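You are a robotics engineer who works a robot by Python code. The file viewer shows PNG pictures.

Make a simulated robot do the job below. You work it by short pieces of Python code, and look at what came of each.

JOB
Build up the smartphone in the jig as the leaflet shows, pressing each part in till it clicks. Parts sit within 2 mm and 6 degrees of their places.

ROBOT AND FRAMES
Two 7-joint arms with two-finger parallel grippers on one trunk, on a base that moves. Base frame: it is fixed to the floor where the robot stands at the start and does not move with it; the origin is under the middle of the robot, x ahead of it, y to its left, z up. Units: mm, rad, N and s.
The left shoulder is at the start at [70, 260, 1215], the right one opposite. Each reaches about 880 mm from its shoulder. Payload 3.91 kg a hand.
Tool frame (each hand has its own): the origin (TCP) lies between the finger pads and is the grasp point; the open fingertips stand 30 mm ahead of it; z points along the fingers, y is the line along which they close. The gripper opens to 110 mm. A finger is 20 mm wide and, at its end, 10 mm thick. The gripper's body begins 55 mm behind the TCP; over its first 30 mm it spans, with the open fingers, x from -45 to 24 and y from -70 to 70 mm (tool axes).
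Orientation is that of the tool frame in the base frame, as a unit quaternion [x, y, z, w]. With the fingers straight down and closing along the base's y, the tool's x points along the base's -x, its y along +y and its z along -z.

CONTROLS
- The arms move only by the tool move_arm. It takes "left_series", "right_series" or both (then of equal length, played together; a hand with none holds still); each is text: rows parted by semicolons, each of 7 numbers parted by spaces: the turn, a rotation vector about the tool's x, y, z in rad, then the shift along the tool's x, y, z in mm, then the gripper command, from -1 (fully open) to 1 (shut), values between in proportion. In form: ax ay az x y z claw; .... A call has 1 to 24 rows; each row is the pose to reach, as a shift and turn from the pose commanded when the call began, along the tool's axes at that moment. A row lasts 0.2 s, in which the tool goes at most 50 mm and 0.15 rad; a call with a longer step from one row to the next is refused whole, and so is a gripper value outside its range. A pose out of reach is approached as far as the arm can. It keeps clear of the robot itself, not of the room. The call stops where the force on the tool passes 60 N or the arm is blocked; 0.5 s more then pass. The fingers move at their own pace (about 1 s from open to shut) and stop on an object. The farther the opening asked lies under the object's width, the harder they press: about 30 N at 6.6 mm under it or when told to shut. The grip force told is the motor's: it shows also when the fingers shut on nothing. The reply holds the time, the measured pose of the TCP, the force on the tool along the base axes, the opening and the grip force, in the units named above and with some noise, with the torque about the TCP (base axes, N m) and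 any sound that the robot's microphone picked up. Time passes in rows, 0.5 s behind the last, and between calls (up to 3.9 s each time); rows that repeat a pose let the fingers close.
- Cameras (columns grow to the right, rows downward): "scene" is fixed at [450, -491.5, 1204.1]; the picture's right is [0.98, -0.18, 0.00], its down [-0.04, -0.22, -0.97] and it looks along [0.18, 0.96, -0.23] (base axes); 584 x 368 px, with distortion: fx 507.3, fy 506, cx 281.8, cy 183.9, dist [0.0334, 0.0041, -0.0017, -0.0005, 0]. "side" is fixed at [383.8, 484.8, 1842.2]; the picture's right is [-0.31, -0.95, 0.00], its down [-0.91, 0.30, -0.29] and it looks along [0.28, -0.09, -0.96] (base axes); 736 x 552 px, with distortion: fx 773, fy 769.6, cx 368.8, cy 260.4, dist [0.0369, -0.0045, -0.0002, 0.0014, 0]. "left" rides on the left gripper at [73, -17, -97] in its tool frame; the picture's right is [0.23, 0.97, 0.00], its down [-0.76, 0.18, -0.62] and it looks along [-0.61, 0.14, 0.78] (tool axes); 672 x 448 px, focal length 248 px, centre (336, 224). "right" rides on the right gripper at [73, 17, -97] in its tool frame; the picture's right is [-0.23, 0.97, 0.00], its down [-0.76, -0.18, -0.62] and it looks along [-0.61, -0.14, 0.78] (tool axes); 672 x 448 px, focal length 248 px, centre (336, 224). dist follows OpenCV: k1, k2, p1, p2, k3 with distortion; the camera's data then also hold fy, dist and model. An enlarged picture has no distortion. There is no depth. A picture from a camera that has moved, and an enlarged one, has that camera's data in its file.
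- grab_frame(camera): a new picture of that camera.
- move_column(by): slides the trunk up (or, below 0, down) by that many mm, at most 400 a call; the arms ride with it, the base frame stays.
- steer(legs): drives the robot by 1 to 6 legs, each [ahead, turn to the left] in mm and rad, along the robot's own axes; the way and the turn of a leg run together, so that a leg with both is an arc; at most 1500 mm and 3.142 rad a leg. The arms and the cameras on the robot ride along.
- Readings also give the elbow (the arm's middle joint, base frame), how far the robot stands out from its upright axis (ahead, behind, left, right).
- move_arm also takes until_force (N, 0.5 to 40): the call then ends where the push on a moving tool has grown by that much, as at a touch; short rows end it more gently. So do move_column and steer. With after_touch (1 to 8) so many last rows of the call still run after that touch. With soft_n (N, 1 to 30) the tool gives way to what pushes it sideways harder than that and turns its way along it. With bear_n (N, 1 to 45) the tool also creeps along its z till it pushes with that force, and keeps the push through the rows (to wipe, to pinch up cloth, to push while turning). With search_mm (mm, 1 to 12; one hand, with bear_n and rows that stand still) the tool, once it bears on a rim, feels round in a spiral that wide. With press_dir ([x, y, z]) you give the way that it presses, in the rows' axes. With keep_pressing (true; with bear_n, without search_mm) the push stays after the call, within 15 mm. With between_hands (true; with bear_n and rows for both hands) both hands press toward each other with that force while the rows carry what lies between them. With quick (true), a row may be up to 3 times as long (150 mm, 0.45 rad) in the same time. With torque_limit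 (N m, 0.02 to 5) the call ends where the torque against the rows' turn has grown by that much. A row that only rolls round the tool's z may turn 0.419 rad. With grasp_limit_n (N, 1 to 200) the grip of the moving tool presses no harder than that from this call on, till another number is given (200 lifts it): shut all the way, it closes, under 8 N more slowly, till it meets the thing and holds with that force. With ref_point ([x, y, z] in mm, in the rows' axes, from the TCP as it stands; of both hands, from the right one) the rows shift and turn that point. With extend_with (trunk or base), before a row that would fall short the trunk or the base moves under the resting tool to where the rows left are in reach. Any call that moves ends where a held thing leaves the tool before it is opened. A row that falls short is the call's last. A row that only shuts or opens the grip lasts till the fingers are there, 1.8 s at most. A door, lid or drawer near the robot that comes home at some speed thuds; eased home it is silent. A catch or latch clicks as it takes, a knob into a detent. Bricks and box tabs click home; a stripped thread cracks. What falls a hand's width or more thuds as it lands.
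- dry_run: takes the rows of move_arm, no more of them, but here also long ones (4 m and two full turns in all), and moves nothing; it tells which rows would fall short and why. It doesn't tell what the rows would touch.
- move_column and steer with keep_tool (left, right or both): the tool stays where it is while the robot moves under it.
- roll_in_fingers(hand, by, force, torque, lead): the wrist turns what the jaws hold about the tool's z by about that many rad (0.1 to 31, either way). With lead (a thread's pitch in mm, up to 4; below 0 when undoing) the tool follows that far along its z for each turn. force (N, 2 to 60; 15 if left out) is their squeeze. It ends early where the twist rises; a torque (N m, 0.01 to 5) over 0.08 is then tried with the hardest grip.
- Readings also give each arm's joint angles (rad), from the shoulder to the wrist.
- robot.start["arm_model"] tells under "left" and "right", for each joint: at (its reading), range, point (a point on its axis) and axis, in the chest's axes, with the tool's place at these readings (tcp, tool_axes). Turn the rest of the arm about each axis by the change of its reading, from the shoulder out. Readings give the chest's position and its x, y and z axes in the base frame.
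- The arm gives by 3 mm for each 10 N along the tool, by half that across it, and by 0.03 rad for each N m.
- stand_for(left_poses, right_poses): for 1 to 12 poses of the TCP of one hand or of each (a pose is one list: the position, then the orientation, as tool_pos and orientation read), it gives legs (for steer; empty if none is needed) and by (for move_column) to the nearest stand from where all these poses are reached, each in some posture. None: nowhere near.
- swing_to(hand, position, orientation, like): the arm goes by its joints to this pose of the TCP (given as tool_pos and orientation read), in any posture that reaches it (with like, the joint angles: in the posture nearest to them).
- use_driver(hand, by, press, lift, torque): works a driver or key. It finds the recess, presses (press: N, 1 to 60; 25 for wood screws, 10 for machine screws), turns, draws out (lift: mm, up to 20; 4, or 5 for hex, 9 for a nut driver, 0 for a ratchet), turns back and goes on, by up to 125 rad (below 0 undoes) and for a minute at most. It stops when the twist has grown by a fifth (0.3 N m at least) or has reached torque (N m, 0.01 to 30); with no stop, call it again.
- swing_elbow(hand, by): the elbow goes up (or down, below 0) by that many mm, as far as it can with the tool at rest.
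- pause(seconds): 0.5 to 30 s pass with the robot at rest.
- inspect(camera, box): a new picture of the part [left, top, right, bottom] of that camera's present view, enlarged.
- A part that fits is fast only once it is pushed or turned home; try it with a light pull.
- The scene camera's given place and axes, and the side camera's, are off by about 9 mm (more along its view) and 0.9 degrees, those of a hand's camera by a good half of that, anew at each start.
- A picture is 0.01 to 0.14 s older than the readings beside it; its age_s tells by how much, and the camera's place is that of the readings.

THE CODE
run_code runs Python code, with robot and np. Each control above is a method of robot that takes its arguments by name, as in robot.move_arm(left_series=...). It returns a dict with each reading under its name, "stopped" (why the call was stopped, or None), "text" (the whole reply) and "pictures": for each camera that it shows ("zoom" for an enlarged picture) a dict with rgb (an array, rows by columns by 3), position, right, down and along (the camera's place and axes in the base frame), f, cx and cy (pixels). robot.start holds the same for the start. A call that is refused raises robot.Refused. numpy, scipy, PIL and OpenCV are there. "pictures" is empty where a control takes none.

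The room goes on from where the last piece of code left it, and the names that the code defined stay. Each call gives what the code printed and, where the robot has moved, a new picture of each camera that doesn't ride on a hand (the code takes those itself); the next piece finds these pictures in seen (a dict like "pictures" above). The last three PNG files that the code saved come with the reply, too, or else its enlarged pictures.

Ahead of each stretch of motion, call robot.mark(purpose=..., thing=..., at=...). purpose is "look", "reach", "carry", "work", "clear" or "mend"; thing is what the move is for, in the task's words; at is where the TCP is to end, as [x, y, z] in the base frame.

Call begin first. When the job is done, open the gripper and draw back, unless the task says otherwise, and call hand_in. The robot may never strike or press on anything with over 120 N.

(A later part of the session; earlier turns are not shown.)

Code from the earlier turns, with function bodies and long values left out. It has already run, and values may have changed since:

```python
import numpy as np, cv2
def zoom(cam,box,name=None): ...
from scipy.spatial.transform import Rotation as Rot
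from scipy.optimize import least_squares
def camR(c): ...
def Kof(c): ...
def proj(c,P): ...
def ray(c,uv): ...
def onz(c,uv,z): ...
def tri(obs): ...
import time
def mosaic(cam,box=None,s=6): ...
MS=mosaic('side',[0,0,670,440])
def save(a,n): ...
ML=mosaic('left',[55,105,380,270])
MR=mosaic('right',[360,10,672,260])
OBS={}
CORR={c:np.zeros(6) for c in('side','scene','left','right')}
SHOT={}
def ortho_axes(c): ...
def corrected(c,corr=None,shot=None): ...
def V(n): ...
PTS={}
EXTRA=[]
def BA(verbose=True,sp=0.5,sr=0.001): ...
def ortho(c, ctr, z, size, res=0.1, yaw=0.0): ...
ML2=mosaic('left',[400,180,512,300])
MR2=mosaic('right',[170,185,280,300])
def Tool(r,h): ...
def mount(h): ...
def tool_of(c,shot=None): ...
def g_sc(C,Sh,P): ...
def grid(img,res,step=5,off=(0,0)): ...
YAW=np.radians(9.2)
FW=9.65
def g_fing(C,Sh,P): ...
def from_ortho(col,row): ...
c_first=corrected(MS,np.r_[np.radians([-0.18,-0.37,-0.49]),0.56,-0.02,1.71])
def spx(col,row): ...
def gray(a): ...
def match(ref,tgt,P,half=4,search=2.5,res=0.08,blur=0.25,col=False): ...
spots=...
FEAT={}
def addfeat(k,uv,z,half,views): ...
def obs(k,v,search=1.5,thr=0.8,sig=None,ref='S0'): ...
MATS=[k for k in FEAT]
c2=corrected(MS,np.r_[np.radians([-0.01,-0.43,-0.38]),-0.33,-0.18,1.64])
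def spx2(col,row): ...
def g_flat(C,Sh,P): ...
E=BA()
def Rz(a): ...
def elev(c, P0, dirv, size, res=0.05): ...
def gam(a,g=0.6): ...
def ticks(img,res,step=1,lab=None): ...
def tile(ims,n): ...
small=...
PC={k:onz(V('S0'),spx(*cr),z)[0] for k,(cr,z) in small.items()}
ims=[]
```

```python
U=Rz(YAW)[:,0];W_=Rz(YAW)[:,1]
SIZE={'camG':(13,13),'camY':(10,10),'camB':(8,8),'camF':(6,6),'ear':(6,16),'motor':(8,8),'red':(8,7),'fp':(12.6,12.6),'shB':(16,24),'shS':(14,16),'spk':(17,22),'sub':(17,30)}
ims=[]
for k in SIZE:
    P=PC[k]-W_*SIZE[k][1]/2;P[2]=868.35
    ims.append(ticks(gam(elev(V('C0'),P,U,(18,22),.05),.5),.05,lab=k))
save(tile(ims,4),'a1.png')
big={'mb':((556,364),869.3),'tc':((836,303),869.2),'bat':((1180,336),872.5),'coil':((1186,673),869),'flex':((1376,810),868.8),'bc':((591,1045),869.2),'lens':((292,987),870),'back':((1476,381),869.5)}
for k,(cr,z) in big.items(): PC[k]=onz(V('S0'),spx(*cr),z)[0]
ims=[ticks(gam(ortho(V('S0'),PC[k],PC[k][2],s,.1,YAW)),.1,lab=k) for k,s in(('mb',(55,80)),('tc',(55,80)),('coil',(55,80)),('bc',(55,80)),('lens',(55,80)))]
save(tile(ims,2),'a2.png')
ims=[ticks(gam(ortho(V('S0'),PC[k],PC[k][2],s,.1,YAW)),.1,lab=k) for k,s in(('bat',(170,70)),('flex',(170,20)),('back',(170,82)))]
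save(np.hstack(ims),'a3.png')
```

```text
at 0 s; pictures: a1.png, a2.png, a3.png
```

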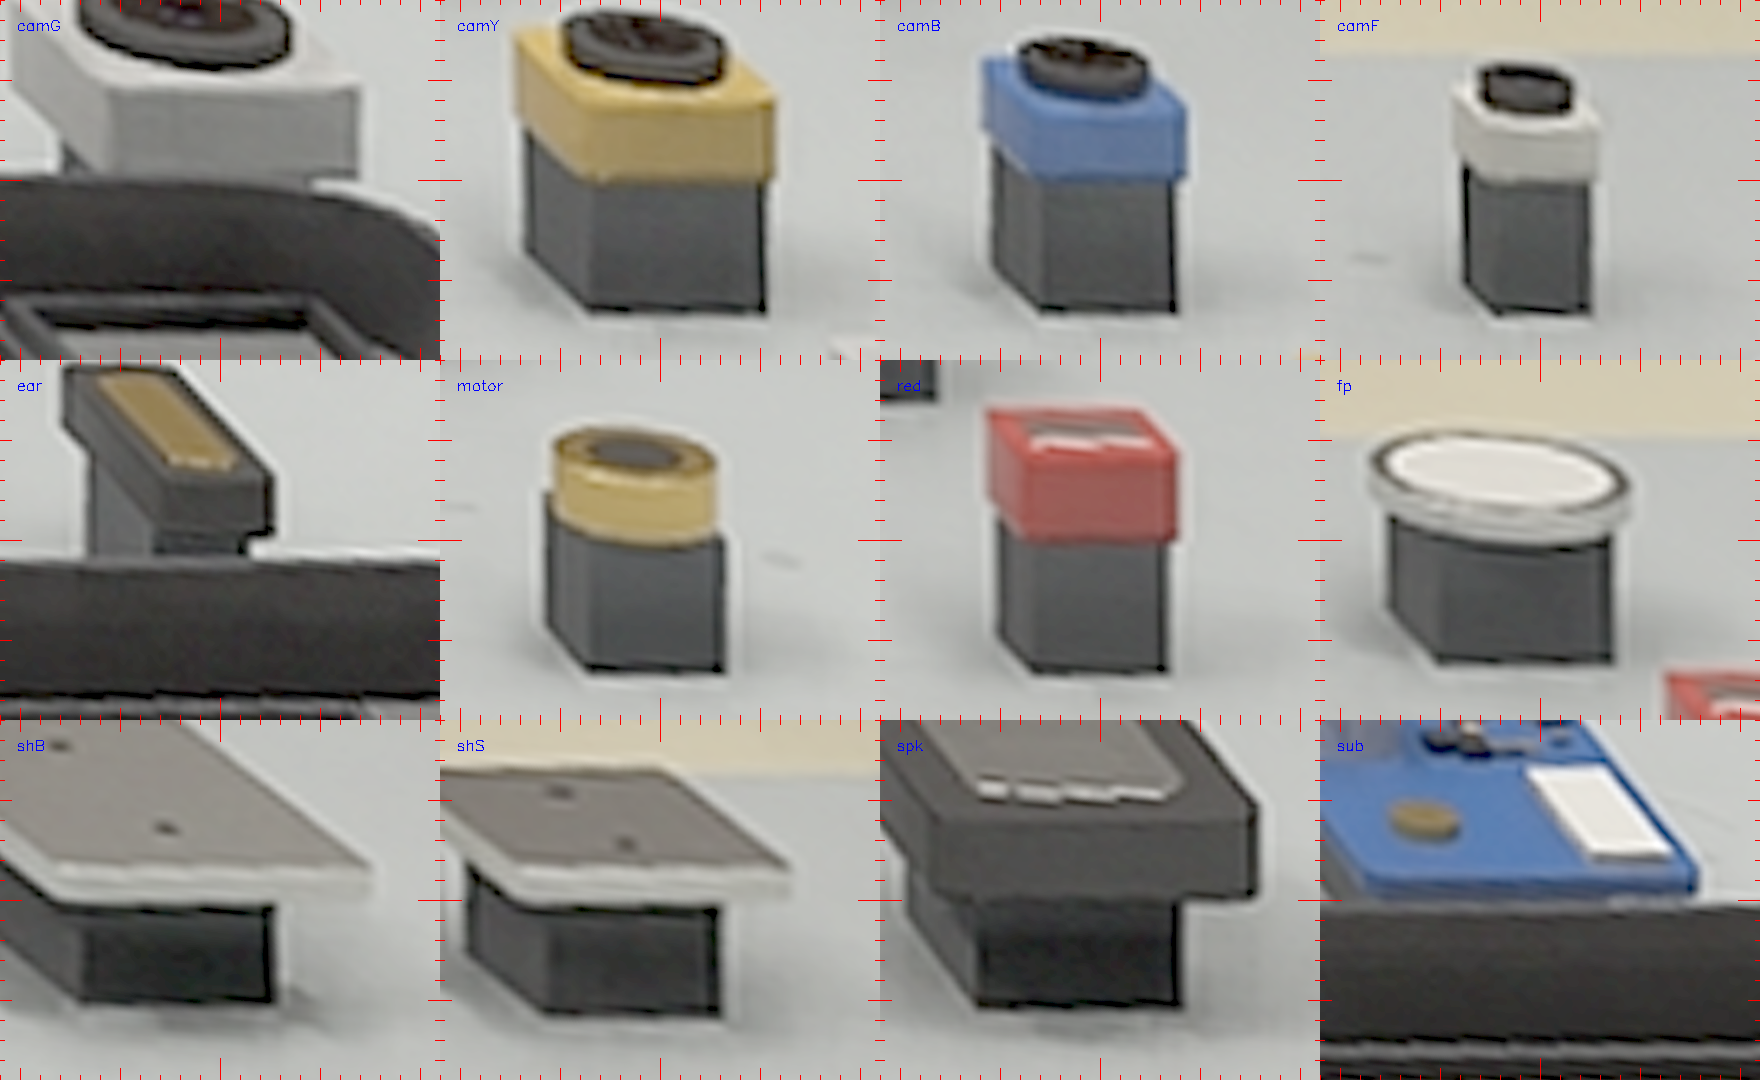

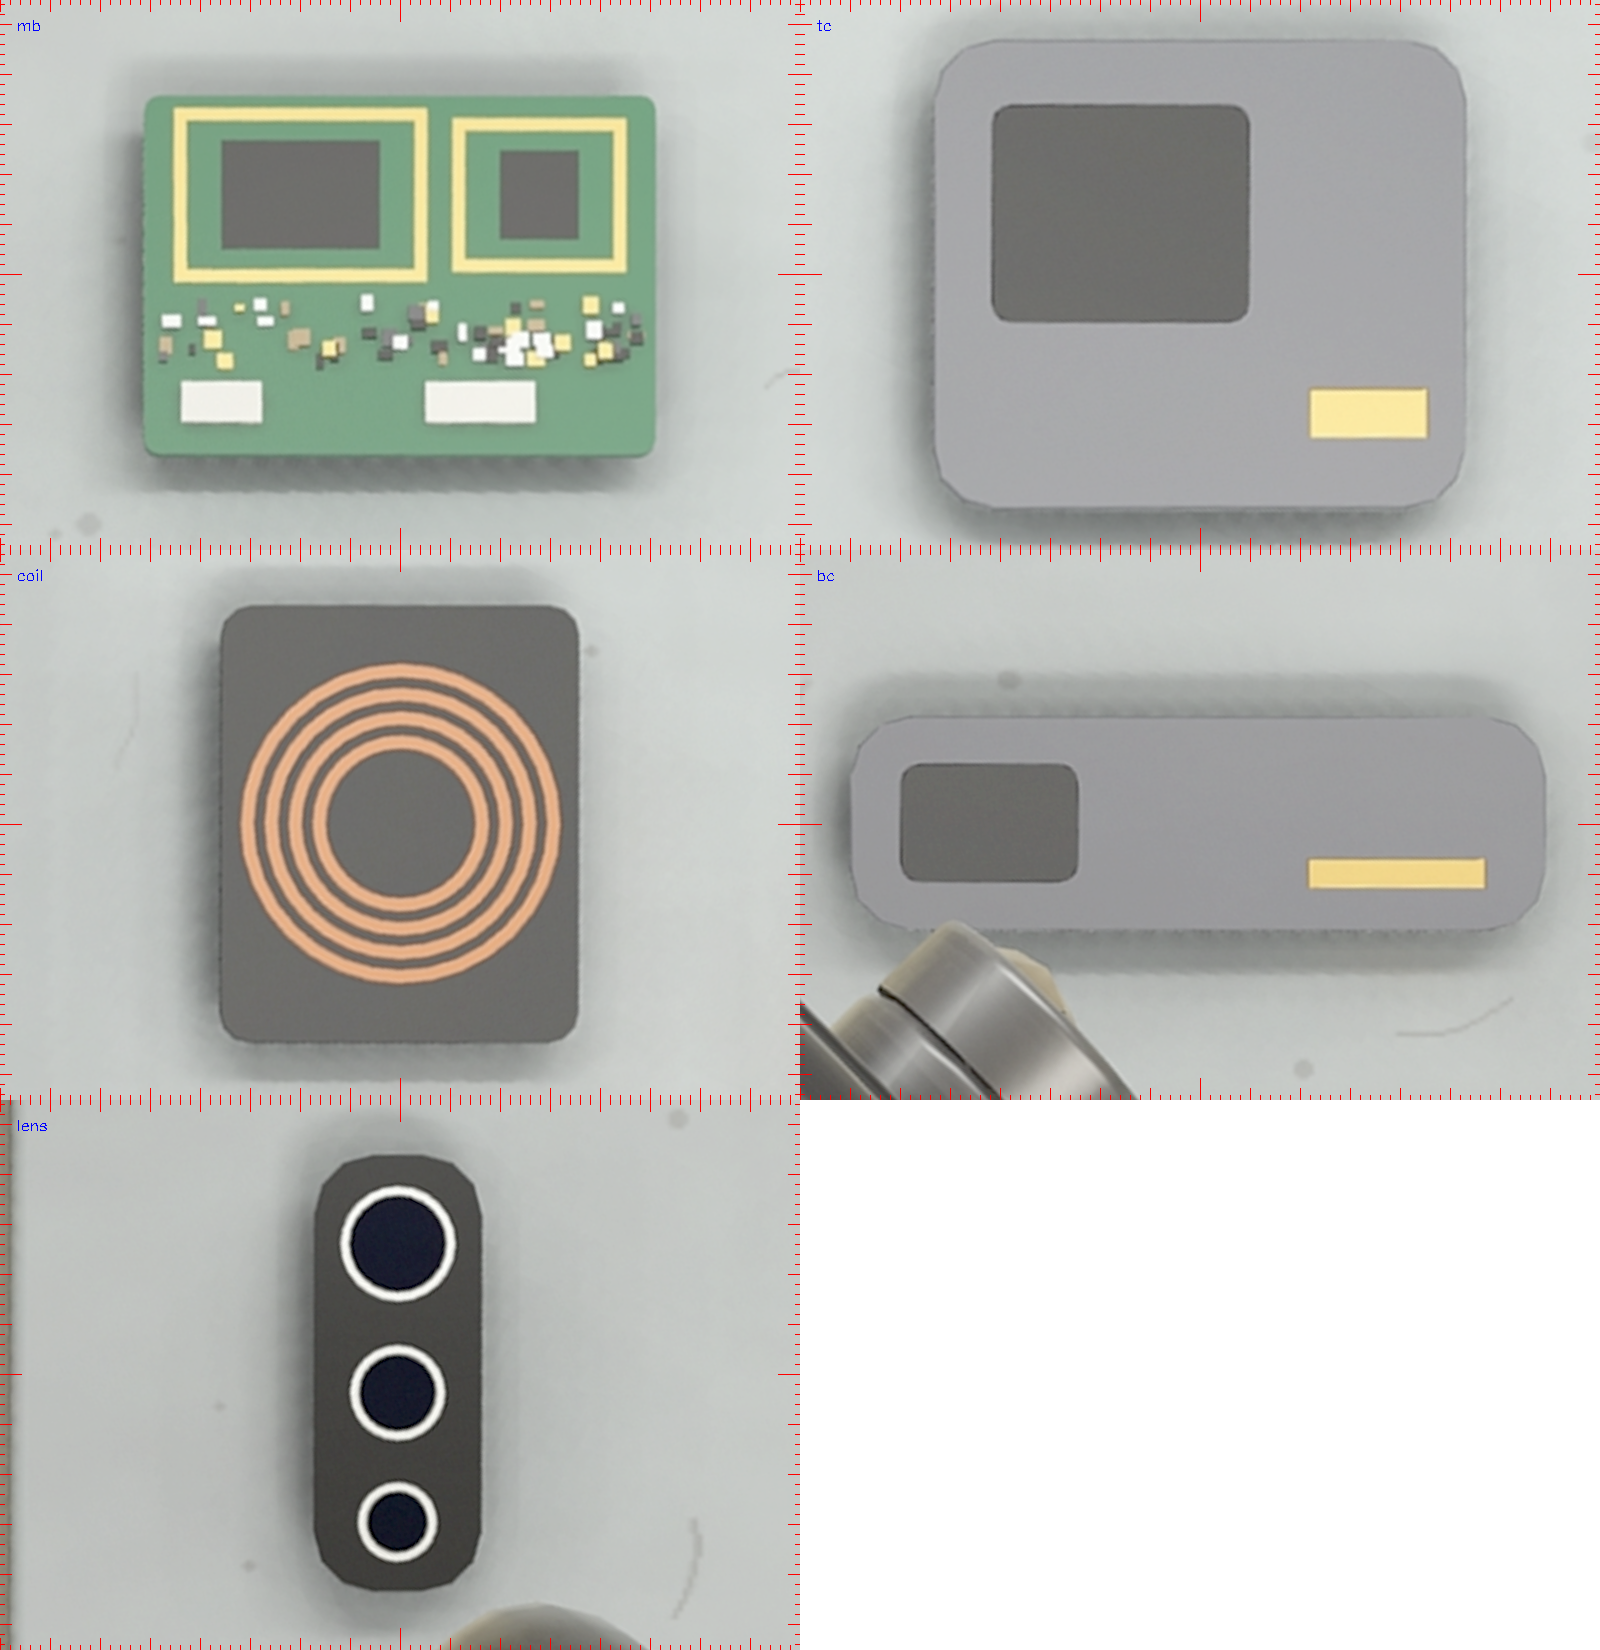

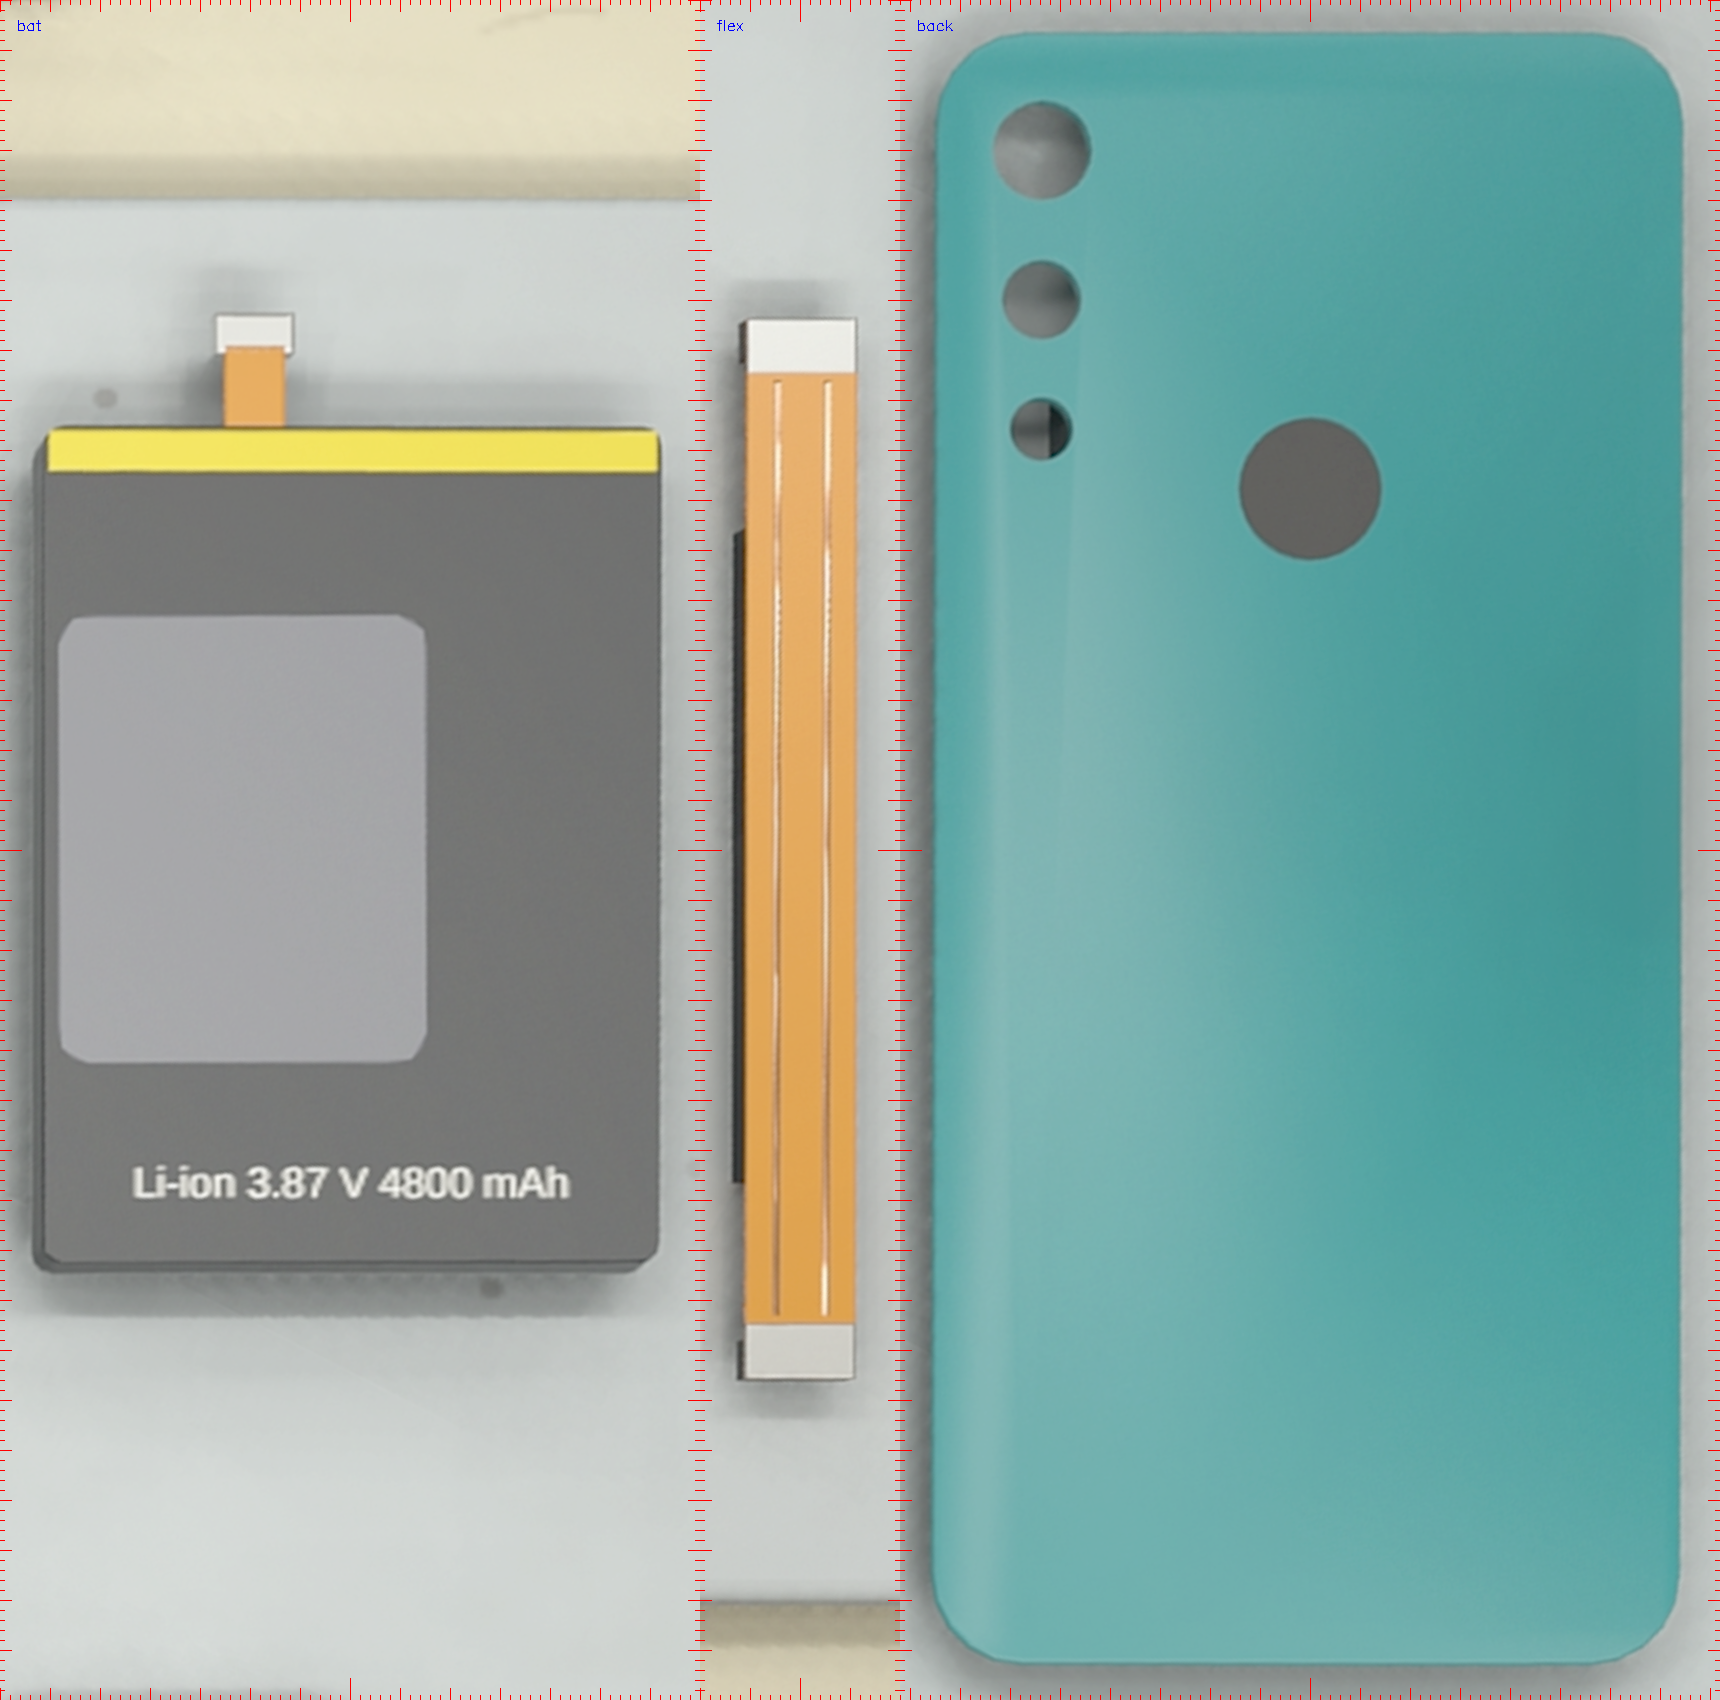

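```python
YAW=np.radians(9.1);U=Rz(YAW)[:,0];W_=Rz(YAW)[:,1]
F0=onz(V('S0'),spx2(384,765),877)[0];print(F0)
def FP(u,v,z): return np.r_[(F0+u*U+v*W_)[:2],z]
o=ortho(V('S0'),FP(55,0,0),877.2,(60,84),.05,YAW);save(ticks(gam(o),.05),'a1.png')
o=ortho(V('S0'),FP(-65,0,0),877.2,(40,84),.05,YAW);save(ticks(gam(o),.05),'a2.png')
ims=[ticks(gam(elev(V('C0'),FP(u,v,877),U,(22,44),.05),.4),.05,lab='u%g v%g'%(u,v)) for u,v in((-60,-37.5),(55,-37.5),(31,-5),(-58,-1),(55,36),(-60,36))]
for k,hw,du in(('mb',25.6,0),('tc',26.7,0),('bat',31,30),('coil',18,0),('flex',5.5,40),('flex',5.5,-40),('back',37.4,-60),('lens',8.5,0)):
    P=PC[k]-W_*hw+U*du;P[2]=868.35;ims.append(ticks(gam(elev(V('C0'),P,U,(12,44),.05),.5),.05,lab=k))
save(np.vstack([tile(ims[:6],2),tile(ims[6:],2)]),'a3.png')
```

```text
[596.06 329.05 877.  ]
at 0 s; pictures: a1.png, a2.png
```

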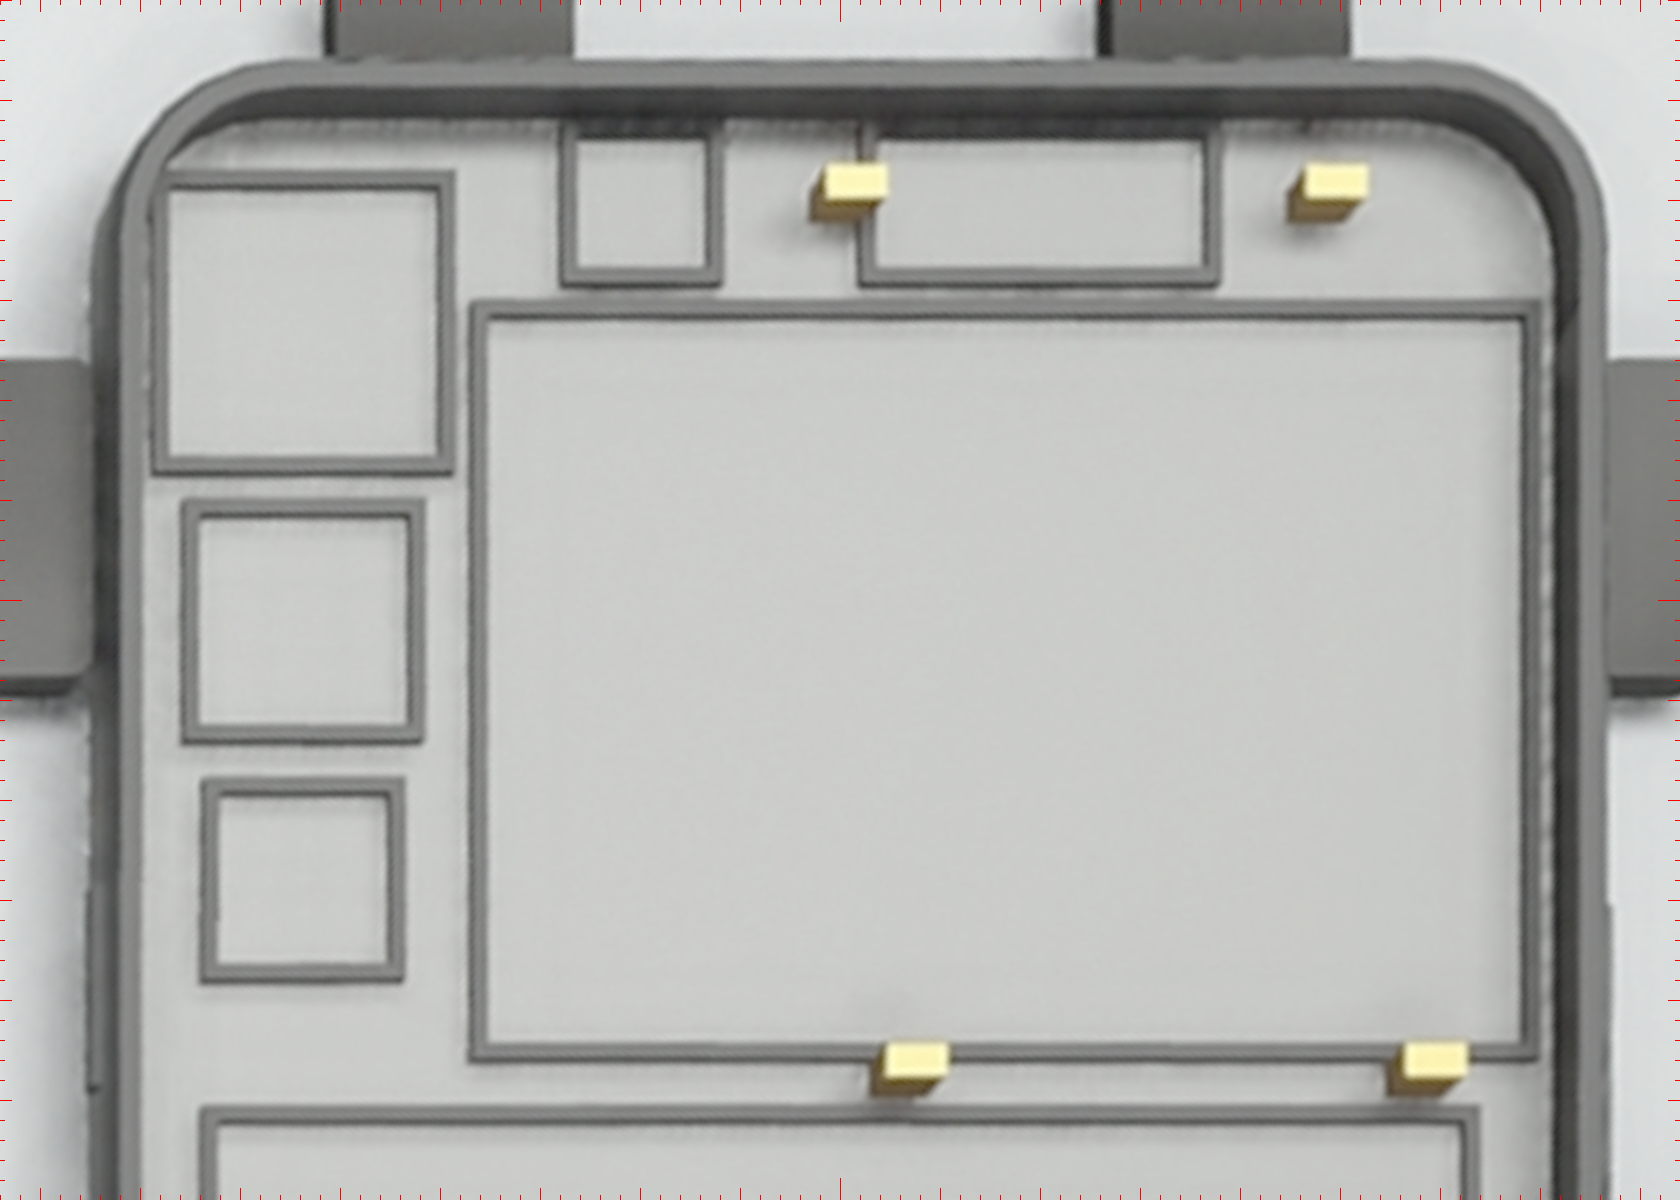

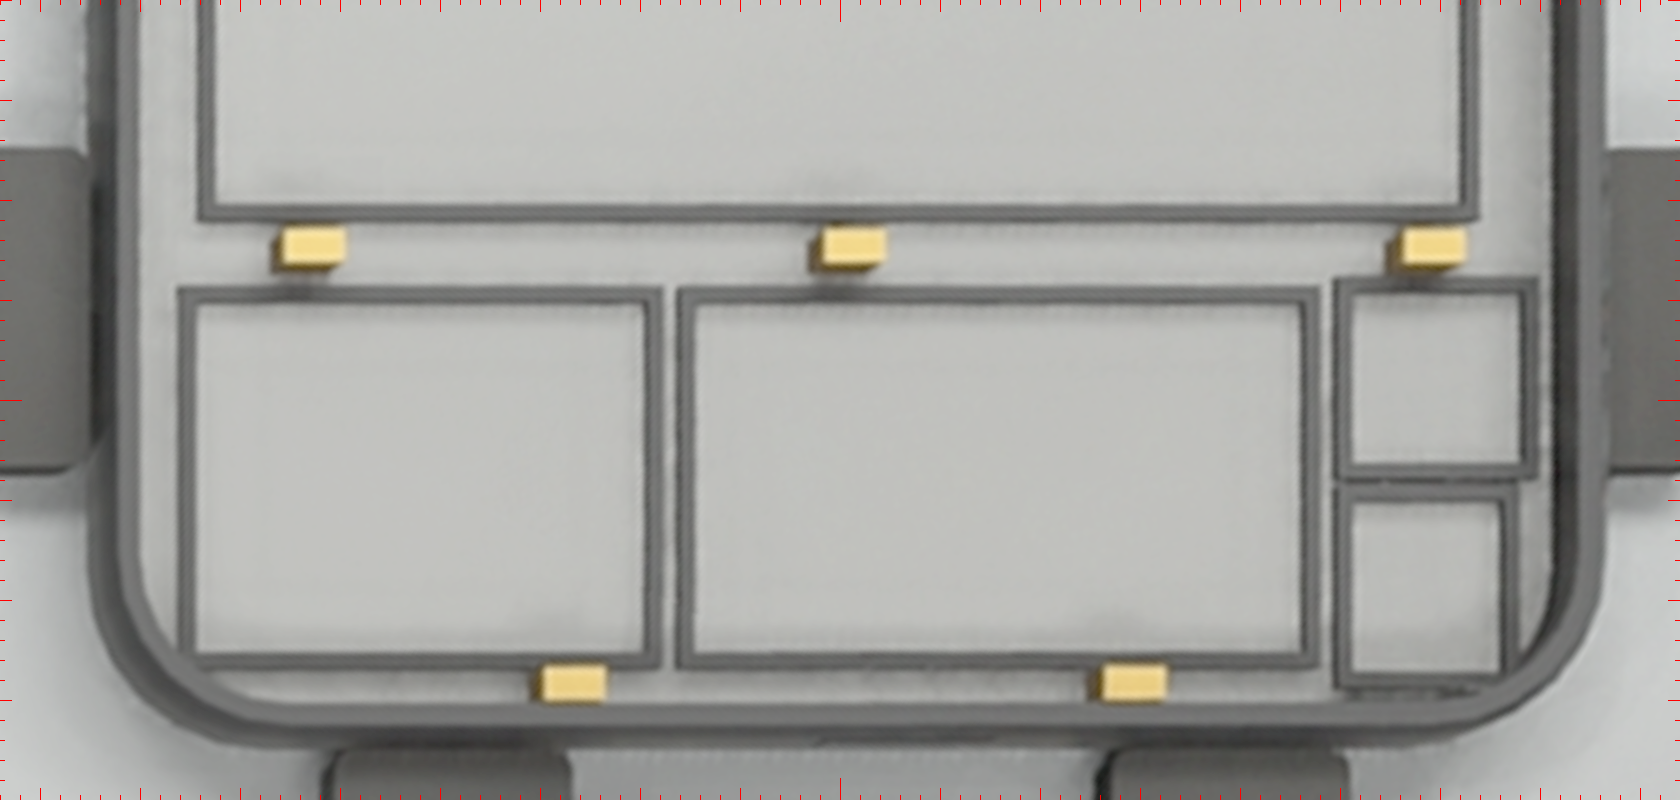

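View /workdir/runs/start0/a3.png

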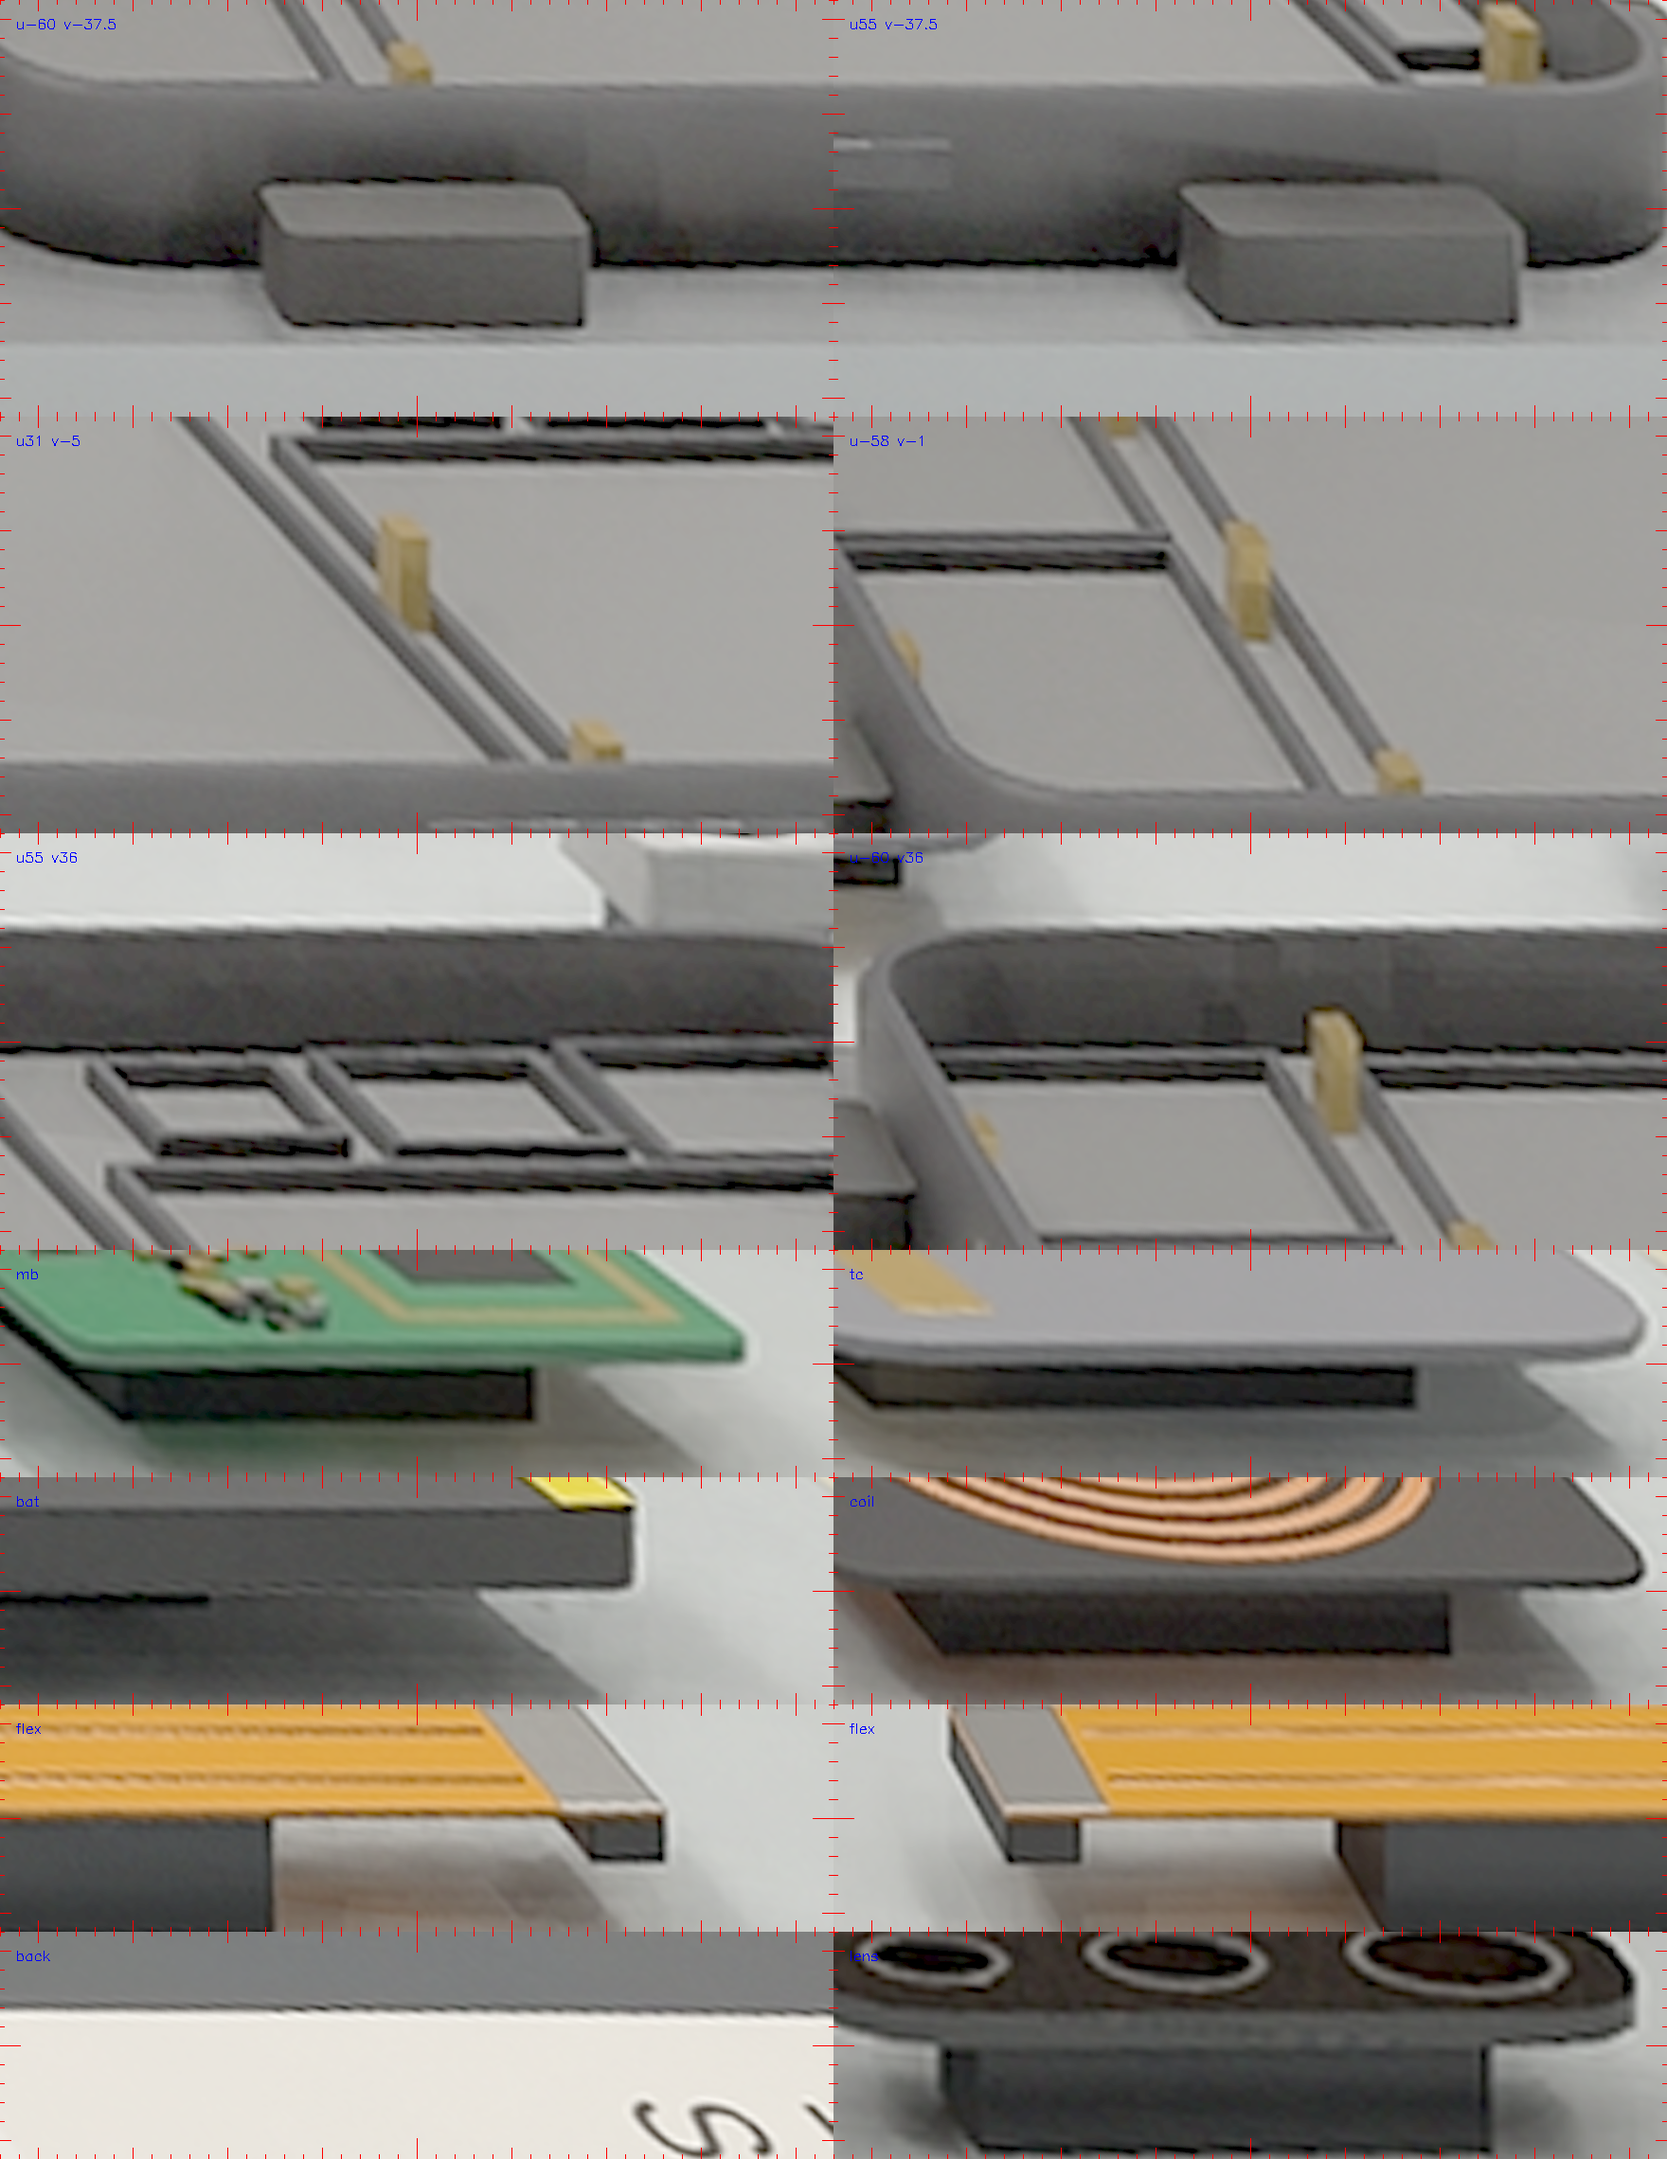

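```python
def Rt(psi): return np.array([[-np.cos(psi),-np.sin(psi),0],[-np.sin(psi),np.cos(psi),0],[0,0,-1.]])
def pose(p,psi): return [float(x) for x in p]+[float(x) for x in Rot.from_matrix(Rt(psi)).as_quat()]
for k in PC: print(k,PC[k])
for dpsi in(0,np.pi/2,-np.pi/2):
    ps=[pose([*PC[k][:2],z],YAW+dpsi) for k,z in(('shS',898),('shS',960),('mb',898),('tc',898),('tc',960),('bat',898),('back',898),('back',960),('flex',898),('bc',898),('lens',898))]+[pose(FP(-70,-28,910),YAW+dpsi)]
    print(dpsi,robot.stand_for(left_poses=ps)['text'])
AM=robot.start['arm_model']['left']
def fk(q,chest=np.array([-.6,.7,1214.3]),Rc=np.eye(3)):
    R=np.eye(3);t=np.zeros(3);pts=[]
    for i in range(7):
        a=np.array(AM['axis'][i]);a/=np.linalg.norm(a);p=np.array(AM['point'][i]);pts.append(R@p+t)
        Ri=Rot.from_rotvec(a*(q[i]-AM['at'][i])).as_matrix();t=R@(p-Ri@p)+t;R=R@Ri
    return Rc@(R@np.array(AM['tcp'])+t)+chest,Rc@R@np.array(AM['tool_axes']).T,np.array(pts)@Rc.T+chest
lo,hi=np.array(AM['range']).T
def ik(p,R,q0,chest):
    def f(q):
        a,B,_=fk(q,chest);return np.r_[a-p,200*Rot.from_matrix(B@R.T).as_rotvec(),0.5*(q-q0)]
    s=least_squares(f,np.clip(q0,lo+.06,hi-.06),bounds=(lo+.05,hi-.05));return s.x,np.linalg.norm(s.fun[:6])
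q0=np.array(AM['at'])
for d,dz in((140,0),(140,-80)):
  for dpsi in(0,np.pi/2,-np.pi/2):
    print(d,dz,dpsi)
    for k,P in(('shS',PC['shS']),('mb',PC['mb']),('back',PC['back']),('flex',PC['flex']),('bc',PC['bc']),('Ftop',FP(70,0,0)),('Fbot',FP(-70,-28,0))):
        q,e=ik(np.r_[P[:2],900],Rt(YAW+dpsi),q0,np.array([d,0,1214.3+dz]));print('  ',k,q,round(e,1))
```

```text
camG [670.28 421.51 873.  ]
camY [662.87 465.63 873.  ]
camB [656.22 509.77 872.6 ]
camF [649.44 554.01 871.5 ]
ear [620.99 418.57 871.2 ]
motor [613.23 467.71 871.3 ]
red [605.96 511.9  872.  ]
fp [599.63 552.93 870.  ]
shB [726.46 515.94 869.7 ]
shS [717.74 569.83 869.7 ]
spk [561.58 474.79 872.5 ]
sub [571.24 415.6  869.2 ]
mb [732.61 446.54 869.3 ]
tc [752.45 353.99 869.2 ]
bat [739.88 241.3  872.5 ]
coil [629.82 238.78 869.  ]
flex [584.39 176.17 868.8 ]
bc [507.53 435.6  869.2 ]
lens [526.9 534.3 870. ]
back [725.74 142.99 869.5 ]
0 legs: [[0.0, 0.785], [106.1, 0.0], [0.0, -1.309]]
by: 0.0
1.5707963267948966 legs: [[225.0, 0.0]]
by: 100.0
-1.5707963267948966 legs: [[225.0, 0.0]]
by: 100.0
140 0 0
   shS [-1.1   2.52 -0.01  1.31 -0.28  0.57  2.56] 21.6
   mb [-1.1   2.52  0.34  1.5  -0.56  0.39  2.61] 27.6
   back [-1.1   2.52  0.74  1.95 -0.55  0.08  2.95] 136.1
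   flex [-1.1   2.52  0.66  2.18 -0.58 -0.01  2.95] 85.8
   bc [-0.9   2.17  0.31  2.21 -0.81 -0.07  2.7 ] 0.0
   Ftop [-1.1   2.52  0.54  1.84 -0.71  0.17  2.83] 19.9
   Fbot [-1.1   2.46  0.55  2.25 -0.71 -0.08  2.95] 30.2
140 0 1.5707963267948966
   shS [-1.1   2.18  0.64  1.12 -1.11  0.57  2.95] 144.4
   mb [-1.1   2.4   0.62  1.12 -1.22  0.75  2.95] 189.8
   back [-1.1   2.52  0.02  2.46  0.85 -0.9   2.95] 291.5
   flex [-1.1   2.35 -0.12  2.46  0.7  -0.62  2.95] 245.4
   bc [-0.33  0.92  0.5   2.04 -1.42 -0.34  2.95] 155.3
   Ftop [-1.1   2.28 -0.17  2.46  0.85 -0.94  2.95] 210.1
   Fbot [ 0.71  0.87 -1.56  2.46  1.42 -1.96  1.87] 76.7
140 0 -1.5707963267948966
   shS [-1.1   2.52 -0.01  1.31 -0.28  0.57  0.99] 21.6
   mb [-1.1   2.52  0.34  1.5  -0.56  0.39  1.04] 27.5
   back [-1.1   2.52  0.75  1.96 -0.56  0.08  1.43] 135.7
   flex [-1.1   2.52  0.73  2.23 -0.67 -0.03  1.59] 78.2
   bc [-0.89  2.19  0.27  2.21 -0.78 -0.07  1.13] 0.0
   Ftop [-1.1   2.52  0.54  1.84 -0.71  0.17  1.26] 19.9
   Fbot [-1.1   2.52  0.59  2.3  -0.78 -0.12  1.58] 8.4
140 -80 0
   shS [-1.07  2.45  0.31  1.14 -0.81  0.7   2.22] 0.0
   mb [-1.09  2.52  0.58  1.35 -0.96  0.52  2.42] 0.0
   back [-1.1   2.52  0.95  1.9  -0.77  0.19  2.95] 107.0
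   flex [-1.1   2.52  0.97  2.1  -0.92  0.23  2.95] 71.4
   bc [-0.62  2.17  0.28  2.28 -0.95  0.11  2.75] 0.0
   Ftop [-1.02  2.52  0.7   1.81 -0.97  0.31  2.81] 0.0
   Fbot [-1.1   2.28  0.99  2.26 -1.14  0.17  2.95] 37.6
140 -80 1.5707963267948966
   shS [-1.1   2.35  0.65  0.88 -1.37  0.72  2.95] 99.8
   mb [-1.1   2.52  0.63  0.92 -1.42  0.88  2.95] 141.6
   back [-1.1   2.52  1.04  1.29 -1.39  0.83  2.95] 297.4
   flex [-1.1   2.52  0.84  1.39 -1.42  1.06  2.95] 284.6
   bc [-1.07  1.96  0.78  1.48 -1.42  0.69  2.95] 175.5
   Ftop [-1.1   2.52  0.67  1.12 -1.42  0.99  2.95] 187.1
   Fbot [-1.1   2.52  0.55  1.34 -1.42  1.18  2.95] 236.8
140 -80 -1.5707963267948966
   shS [-1.03  2.52  0.11  1.2  -0.57  0.76  0.81] 0.0
   mb [-1.09  2.52  0.58  1.35 -0.96  0.52  0.85] 0.0
   back [-1.1   2.52  0.96  1.92 -0.78  0.17  1.46] 106.0
   flex [-1.1   2.52  1.03  2.23 -0.97  0.12  1.71] 48.1
   bc [-0.61  2.18  0.27  2.28 -0.94  0.11  1.17] 0.0
   Ftop [-1.02  2.52  0.7   1.81 -0.97  0.31  1.24] 0.0
   Fbot [-0.9   2.52  0.66  2.36 -0.88  0.07  1.67] 0.0
at 0 s; pictures: scene, side
```

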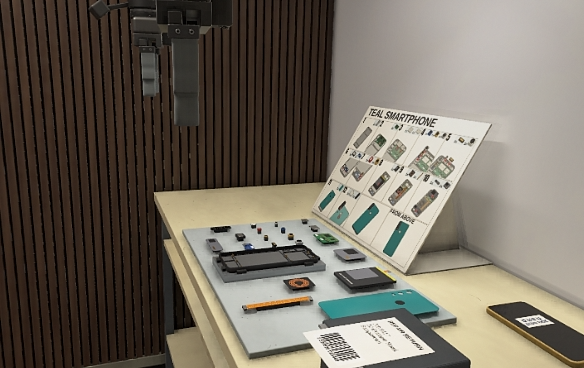

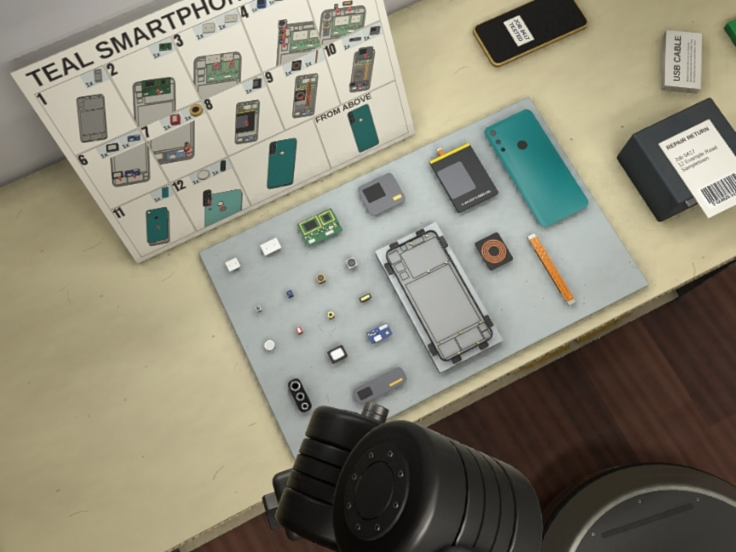

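```python
AX=np.array(AM['axis']);AX/=np.linalg.norm(AX,axis=1)[:,None];AP=np.array(AM['point']);AT=np.array(AM['at']);ATCP=np.array(AM['tcp']);ATR=np.array(AM['tool_axes']).T
KX=np.array([[[0,-a[2],a[1]],[a[2],0,-a[0]],[-a[1],a[0],0]] for a in AX]);KK=KX@KX
def fkJ(q):
    R=np.eye(3);t=np.zeros(3);ax=np.zeros((7,3));pt=np.zeros((7,3));d=q-AT
    Ri=np.eye(3)+np.sin(d)[:,None,None]*KX+(1-np.cos(d))[:,None,None]*KK
    for i in range(7):
        pt[i]=R@AP[i]+t;ax[i]=R@AX[i];t=pt[i]-R@Ri[i]@AP[i];R=R@Ri[i]
    p=R@ATCP+t
    return p,R@ATR,np.vstack([np.cross(ax,p-pt).T,200*ax.T]),pt
def ikm(p,R,q):
    q=q.copy()
    for it in range(70):
        a,B,J,_=fkJ(q);e=np.r_[p-a,200*Rot.from_matrix(R@B.T).as_rotvec()]
        Jp=J.T@np.linalg.inv(J@J.T+25*np.eye(6));dq=Jp@e
        g=np.exp(-(q-lo)/.15)-np.exp(-(hi-q)/.15)
        n=np.linalg.svd(J)[2][-1];gn=n@g/ (np.abs(g).max()+.02)
        dq+=n*gn*(0.25 if it<55 else 0)
        q=np.clip(q+dq*min(1,.3/(np.abs(dq).max()+1e-9)),lo,hi)
    return q,np.linalg.norm(e)
TG=[('shS',PC['shS'],0,898),('shS',PC['shS'],0,950),('tc',PC['tc'],0,950),('back',PC['back'],0,898),('back',PC['back'],0,950),('flex',PC['flex'],0,898),('bc',PC['bc'],-1,898),('Fbot',FP(-70,-28,0),0,908),('Fbot',FP(-70,-28,0),-1,908)]
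def evalstand(bx,by,th,dz,verbose=False):
    Rc=Rz(th);c=np.array([bx,by,1214.3+dz]);ms=[]
    for k,P,s,z in TG:
        q,e=ikm(Rc.T@(np.r_[P[:2],z]-c),Rc.T@Rt(YAW+s*np.pi/2),np.array([-.6,2.1,.3,1.6,-.8,.5,2.2+s*1.5]))
        m=np.minimum(q-lo,hi-q);m[3]=min(m[3],q[3]-.5);ms.append(m.min() if e<1 else -e/100)
        if verbose: print(k,s,q,round(e,1),round(ms[-1],2))
    return min(ms),TG[int(np.argmin(ms))][0]
res=[];t=time.time()
for th in(0,-.25,-.5):
  for bx,by in((100,0),(140,0),(130,-60),(170,-80),(100,60)):
    for dz in(0,-100,-200):
        res.append((evalstand(bx,by,th,dz),bx,by,th,dz))
res.sort(reverse=True)
for r in res[:15]:print(r)
print(time.time()-t)
```

```text
((np.float64(-0.21095129977898006), 'back'), 170, -80, -0.5, 0)
((np.float64(-0.3222288574605432), 'flex'), 130, -60, -0.5, 0)
((np.float64(-0.35925556365790945), 'flex'), 130, -60, -0.5, -100)
((np.float64(-0.5115309697134066), 'flex'), 130, -60, -0.5, -200)
((np.float64(-0.5284734311084445), 'flex'), 170, -80, -0.25, 0)
((np.float64(-0.5465908002633519), 'flex'), 170, -80, -0.25, -100)
((np.float64(-0.5567224900463663), 'flex'), 130, -60, -0.25, 0)
((np.float64(-0.5905501431184362), 'back'), 170, -80, 0, -100)
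((np.float64(-0.6019367881084993), 'flex'), 170, -80, -0.5, -200)
((np.float64(-0.6151707693639465), 'flex'), 170, -80, -0.25, -200)
((np.float64(-0.6363109890106179), 'back'), 170, -80, 0, -200)
((np.float64(-0.644397379279829), 'flex'), 130, -60, -0.25, -200)
((np.float64(-0.6458583765843006), 'flex'), 140, 0, -0.5, 0)
((np.float64(-0.6703035333171568), 'flex'), 130, -60, -0.25, -100)
((np.float64(-0.6865726413851755), 'flex'), 170, -80, -0.5, -100)
22.647663831710815
at 0 s; pictures: none, as the robot has not moved
```

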